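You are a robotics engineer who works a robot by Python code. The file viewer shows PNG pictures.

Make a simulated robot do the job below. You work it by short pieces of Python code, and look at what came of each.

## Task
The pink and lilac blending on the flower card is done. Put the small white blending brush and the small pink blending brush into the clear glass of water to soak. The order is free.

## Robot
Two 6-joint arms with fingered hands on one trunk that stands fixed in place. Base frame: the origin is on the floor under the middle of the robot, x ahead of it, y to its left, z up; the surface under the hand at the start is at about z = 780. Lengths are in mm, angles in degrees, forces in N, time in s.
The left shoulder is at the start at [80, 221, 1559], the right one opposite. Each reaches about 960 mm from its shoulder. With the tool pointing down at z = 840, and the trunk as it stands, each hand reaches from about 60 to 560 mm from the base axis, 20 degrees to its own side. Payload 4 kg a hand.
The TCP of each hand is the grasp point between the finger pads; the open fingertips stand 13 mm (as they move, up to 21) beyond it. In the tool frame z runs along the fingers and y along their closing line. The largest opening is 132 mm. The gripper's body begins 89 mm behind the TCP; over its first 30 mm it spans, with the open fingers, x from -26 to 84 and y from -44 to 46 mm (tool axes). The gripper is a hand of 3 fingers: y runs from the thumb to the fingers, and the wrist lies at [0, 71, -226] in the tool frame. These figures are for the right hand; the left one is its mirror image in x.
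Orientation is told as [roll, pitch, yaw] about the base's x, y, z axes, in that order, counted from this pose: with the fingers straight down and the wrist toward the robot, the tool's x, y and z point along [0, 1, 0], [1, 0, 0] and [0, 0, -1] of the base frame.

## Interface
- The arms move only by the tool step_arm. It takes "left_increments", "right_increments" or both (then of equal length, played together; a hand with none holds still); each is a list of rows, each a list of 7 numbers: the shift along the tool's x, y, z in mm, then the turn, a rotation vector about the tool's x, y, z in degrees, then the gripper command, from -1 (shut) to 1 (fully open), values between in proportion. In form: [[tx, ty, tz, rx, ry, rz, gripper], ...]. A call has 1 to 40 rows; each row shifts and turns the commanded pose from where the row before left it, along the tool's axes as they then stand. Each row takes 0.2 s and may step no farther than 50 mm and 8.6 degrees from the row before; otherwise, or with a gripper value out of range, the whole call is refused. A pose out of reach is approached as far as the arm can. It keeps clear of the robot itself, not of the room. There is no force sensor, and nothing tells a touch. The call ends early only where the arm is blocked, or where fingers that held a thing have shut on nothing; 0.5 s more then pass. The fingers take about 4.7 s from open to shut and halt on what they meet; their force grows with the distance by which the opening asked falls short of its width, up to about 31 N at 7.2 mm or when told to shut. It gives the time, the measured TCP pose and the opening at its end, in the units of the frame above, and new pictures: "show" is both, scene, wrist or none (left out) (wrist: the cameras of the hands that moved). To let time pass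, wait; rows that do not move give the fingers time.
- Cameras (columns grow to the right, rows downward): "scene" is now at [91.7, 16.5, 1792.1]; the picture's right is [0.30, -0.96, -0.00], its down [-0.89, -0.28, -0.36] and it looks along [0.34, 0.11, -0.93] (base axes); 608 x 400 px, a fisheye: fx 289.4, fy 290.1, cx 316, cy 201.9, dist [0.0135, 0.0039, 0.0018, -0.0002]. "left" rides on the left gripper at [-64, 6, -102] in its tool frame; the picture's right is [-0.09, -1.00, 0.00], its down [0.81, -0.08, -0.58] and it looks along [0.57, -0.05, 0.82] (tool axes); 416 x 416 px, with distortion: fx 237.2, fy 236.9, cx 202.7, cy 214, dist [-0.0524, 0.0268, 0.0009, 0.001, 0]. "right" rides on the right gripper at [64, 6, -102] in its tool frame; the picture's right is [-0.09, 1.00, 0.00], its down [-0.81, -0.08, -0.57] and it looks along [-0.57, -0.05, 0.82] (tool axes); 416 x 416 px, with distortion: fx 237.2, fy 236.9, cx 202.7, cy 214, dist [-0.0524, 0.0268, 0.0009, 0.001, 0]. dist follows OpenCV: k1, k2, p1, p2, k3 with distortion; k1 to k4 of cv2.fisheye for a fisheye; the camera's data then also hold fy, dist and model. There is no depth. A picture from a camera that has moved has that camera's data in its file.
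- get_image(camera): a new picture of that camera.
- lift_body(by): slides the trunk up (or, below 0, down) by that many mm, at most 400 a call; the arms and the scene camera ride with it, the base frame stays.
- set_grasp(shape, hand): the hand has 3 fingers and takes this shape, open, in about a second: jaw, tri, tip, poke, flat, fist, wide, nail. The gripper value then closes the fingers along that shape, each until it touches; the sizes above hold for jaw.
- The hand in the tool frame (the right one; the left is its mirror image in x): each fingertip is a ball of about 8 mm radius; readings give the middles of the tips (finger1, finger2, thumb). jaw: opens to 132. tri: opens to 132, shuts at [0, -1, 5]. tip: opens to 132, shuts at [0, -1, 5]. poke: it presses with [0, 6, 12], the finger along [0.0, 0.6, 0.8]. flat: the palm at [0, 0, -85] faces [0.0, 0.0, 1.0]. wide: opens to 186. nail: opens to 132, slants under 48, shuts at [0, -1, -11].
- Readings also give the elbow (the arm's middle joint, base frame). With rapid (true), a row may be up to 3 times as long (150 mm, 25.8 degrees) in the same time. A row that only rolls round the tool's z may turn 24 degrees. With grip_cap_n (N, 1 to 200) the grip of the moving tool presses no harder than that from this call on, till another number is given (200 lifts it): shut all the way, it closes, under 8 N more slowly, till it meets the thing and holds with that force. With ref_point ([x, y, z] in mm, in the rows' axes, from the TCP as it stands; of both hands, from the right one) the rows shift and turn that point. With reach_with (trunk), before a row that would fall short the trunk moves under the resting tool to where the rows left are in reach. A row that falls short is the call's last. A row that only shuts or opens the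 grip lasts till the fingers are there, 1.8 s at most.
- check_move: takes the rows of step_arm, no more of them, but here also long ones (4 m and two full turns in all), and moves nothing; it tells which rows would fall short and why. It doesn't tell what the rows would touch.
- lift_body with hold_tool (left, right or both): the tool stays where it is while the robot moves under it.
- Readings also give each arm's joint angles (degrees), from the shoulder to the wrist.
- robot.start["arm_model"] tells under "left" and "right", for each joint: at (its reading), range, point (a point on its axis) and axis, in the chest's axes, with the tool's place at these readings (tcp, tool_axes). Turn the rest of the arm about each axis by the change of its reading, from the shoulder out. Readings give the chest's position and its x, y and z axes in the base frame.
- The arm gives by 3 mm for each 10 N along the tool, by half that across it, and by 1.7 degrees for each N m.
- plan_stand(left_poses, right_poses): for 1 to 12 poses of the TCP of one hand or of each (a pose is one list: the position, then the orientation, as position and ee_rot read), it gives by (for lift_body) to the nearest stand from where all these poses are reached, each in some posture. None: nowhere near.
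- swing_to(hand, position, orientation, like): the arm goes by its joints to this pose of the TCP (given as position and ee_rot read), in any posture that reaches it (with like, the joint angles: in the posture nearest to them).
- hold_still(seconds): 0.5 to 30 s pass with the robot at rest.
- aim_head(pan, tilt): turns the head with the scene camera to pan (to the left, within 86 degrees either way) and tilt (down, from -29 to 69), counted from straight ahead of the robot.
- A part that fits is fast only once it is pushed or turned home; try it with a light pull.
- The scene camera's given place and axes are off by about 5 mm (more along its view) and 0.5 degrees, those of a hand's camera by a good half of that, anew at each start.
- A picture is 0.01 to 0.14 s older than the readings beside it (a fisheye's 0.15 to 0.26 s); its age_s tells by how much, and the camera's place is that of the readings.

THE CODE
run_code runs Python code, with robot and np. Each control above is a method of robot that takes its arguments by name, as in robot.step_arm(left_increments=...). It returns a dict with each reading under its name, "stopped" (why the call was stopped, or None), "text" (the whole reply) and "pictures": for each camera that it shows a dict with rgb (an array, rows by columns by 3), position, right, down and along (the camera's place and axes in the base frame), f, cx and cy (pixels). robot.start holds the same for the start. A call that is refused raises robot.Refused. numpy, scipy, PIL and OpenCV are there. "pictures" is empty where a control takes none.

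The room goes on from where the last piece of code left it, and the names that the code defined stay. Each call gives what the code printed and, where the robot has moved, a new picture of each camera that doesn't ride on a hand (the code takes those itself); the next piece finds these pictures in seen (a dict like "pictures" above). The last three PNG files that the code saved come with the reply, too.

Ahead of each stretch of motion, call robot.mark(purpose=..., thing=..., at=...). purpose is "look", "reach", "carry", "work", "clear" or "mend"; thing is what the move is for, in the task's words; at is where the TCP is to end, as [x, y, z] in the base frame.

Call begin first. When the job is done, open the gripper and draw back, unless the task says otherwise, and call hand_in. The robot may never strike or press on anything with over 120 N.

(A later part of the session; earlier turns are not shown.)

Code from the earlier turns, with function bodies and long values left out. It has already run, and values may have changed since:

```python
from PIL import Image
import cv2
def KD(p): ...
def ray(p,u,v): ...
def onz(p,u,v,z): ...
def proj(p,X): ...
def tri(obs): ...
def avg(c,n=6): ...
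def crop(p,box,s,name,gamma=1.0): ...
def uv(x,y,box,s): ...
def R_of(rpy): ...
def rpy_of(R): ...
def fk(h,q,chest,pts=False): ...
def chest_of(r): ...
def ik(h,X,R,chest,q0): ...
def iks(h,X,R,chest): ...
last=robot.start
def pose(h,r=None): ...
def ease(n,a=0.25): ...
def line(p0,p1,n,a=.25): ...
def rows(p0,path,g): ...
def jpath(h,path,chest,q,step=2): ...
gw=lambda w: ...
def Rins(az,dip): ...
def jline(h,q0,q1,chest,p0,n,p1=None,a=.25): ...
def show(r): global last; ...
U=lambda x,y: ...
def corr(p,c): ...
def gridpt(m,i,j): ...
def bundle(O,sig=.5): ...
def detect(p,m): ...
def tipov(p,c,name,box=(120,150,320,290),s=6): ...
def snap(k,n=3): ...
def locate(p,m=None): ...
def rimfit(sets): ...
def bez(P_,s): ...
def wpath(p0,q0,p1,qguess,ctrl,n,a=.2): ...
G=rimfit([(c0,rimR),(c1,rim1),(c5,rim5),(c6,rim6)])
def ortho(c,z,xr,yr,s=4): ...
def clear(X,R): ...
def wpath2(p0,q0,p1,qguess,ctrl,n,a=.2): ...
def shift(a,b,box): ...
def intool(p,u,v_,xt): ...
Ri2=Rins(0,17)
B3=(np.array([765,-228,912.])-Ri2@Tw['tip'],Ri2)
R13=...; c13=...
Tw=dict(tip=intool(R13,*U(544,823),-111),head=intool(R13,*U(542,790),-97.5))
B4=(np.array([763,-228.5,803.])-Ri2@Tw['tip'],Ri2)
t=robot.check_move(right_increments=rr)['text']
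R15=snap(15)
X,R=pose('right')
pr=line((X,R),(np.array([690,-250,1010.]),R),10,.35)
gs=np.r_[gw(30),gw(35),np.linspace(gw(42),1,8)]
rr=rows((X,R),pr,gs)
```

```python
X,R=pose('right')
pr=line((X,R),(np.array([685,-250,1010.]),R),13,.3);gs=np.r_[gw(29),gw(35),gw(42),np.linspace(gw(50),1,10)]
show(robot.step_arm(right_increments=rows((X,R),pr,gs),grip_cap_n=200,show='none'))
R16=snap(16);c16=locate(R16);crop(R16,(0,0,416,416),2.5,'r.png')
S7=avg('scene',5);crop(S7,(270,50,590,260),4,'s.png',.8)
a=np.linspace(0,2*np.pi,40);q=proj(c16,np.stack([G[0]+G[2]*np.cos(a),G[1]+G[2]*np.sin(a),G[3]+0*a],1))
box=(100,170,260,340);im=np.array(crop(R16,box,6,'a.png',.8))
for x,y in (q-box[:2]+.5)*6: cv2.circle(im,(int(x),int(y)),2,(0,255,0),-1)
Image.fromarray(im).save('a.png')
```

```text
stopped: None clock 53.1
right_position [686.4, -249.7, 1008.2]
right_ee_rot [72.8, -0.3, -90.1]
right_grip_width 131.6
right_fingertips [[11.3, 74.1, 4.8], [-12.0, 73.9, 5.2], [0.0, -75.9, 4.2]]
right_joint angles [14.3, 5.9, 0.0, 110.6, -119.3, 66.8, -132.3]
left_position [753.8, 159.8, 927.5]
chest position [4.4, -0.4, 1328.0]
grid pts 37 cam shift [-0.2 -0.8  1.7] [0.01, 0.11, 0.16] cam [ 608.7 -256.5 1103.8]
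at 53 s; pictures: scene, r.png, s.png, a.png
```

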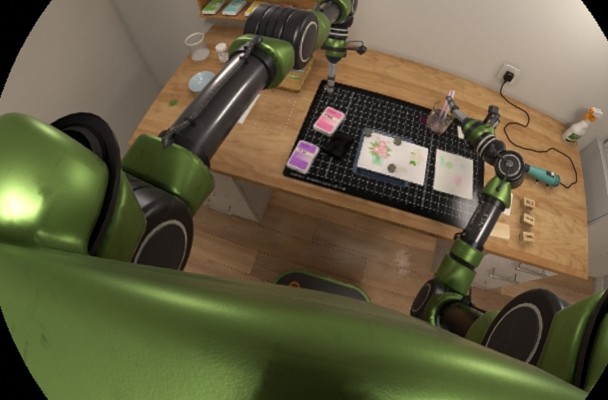

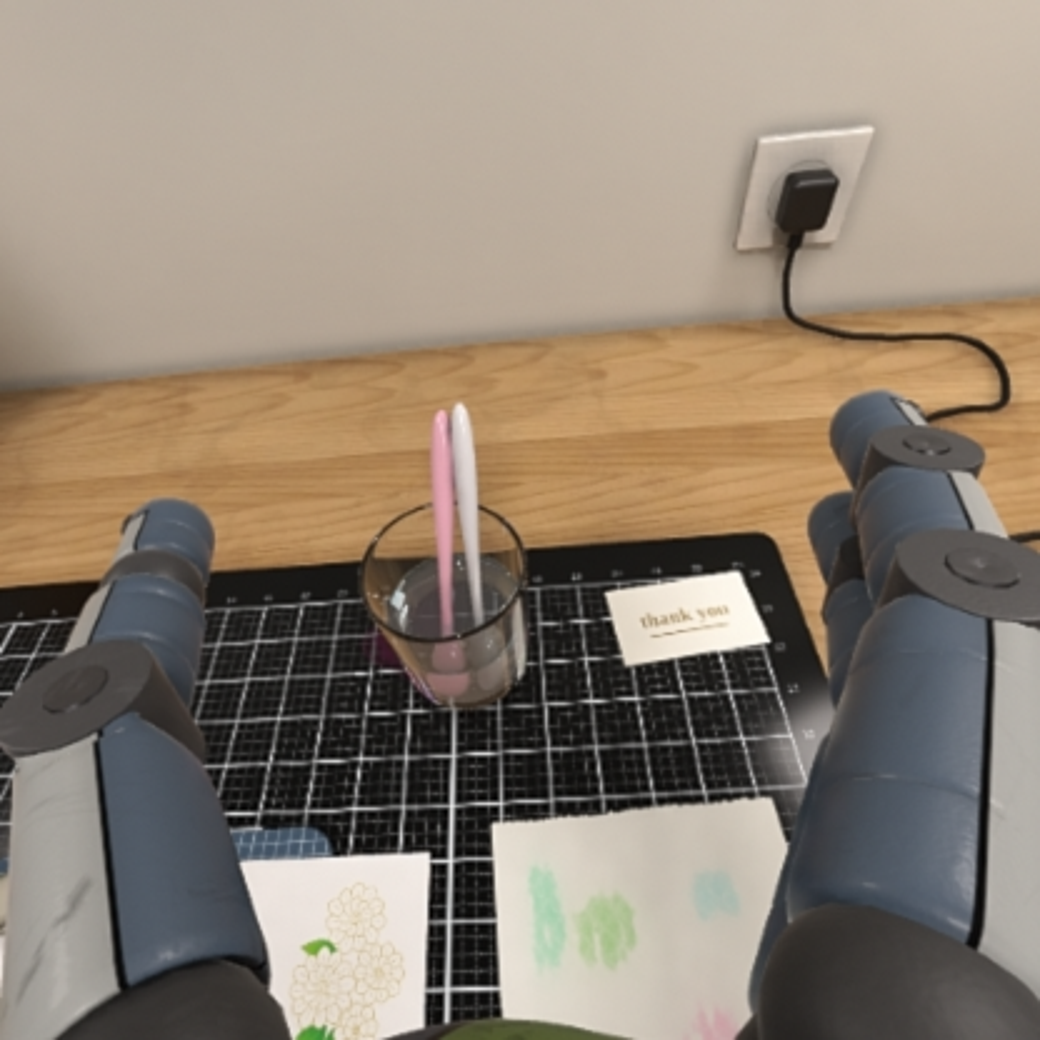

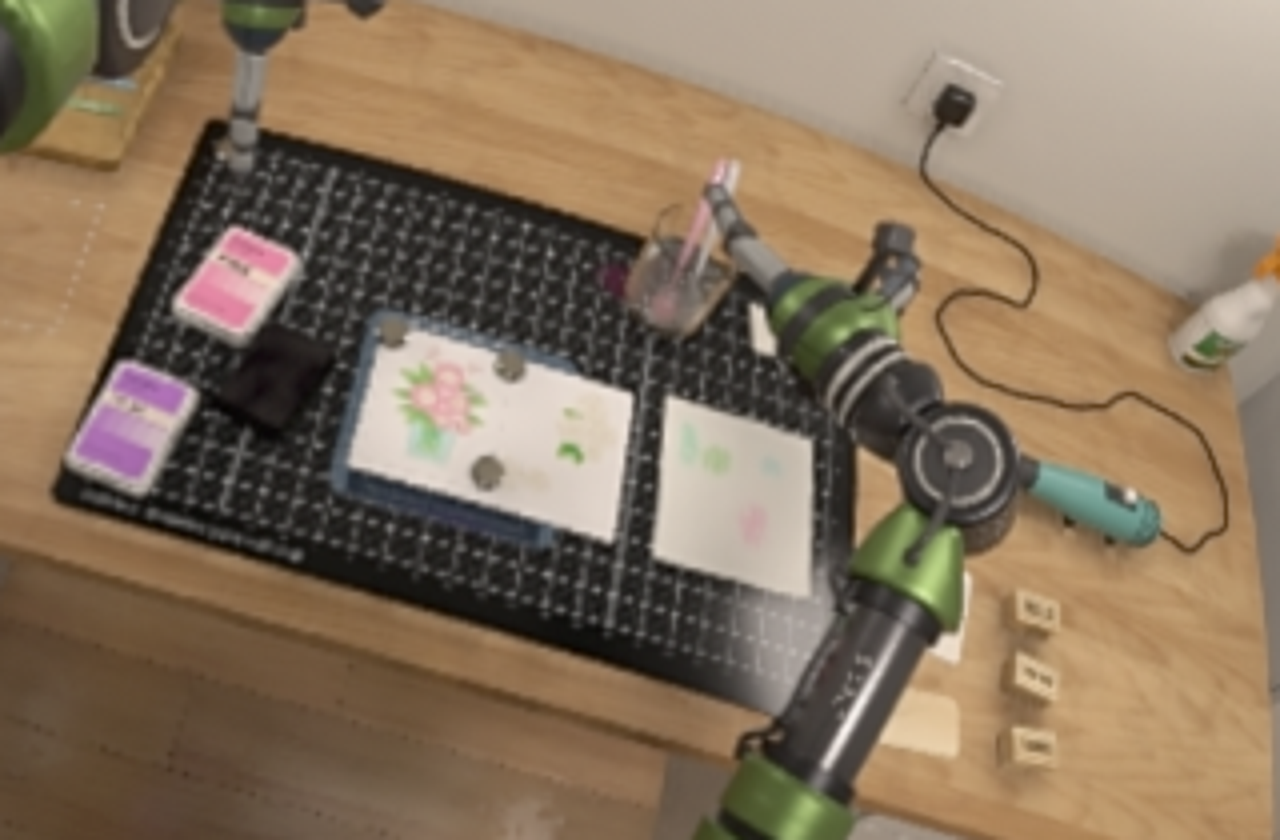

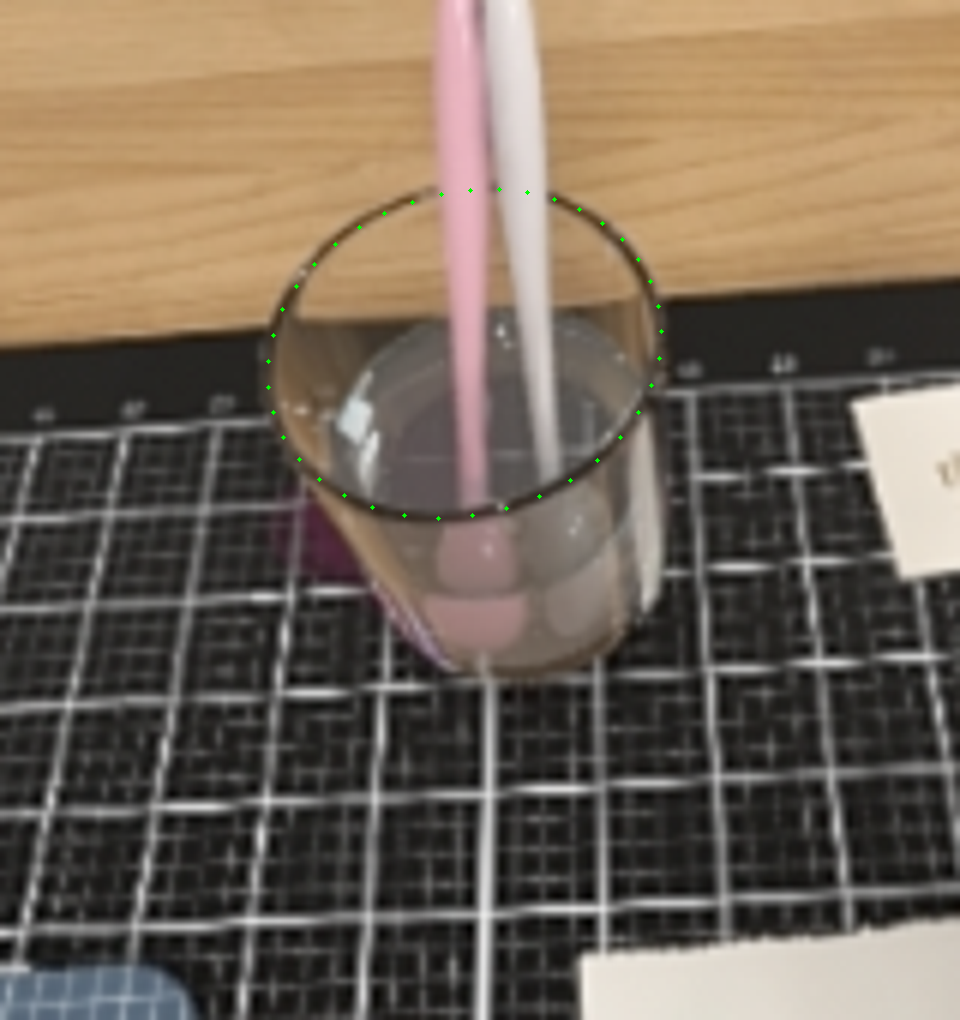

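Request:
hand_in()

```text
Handed in.
```

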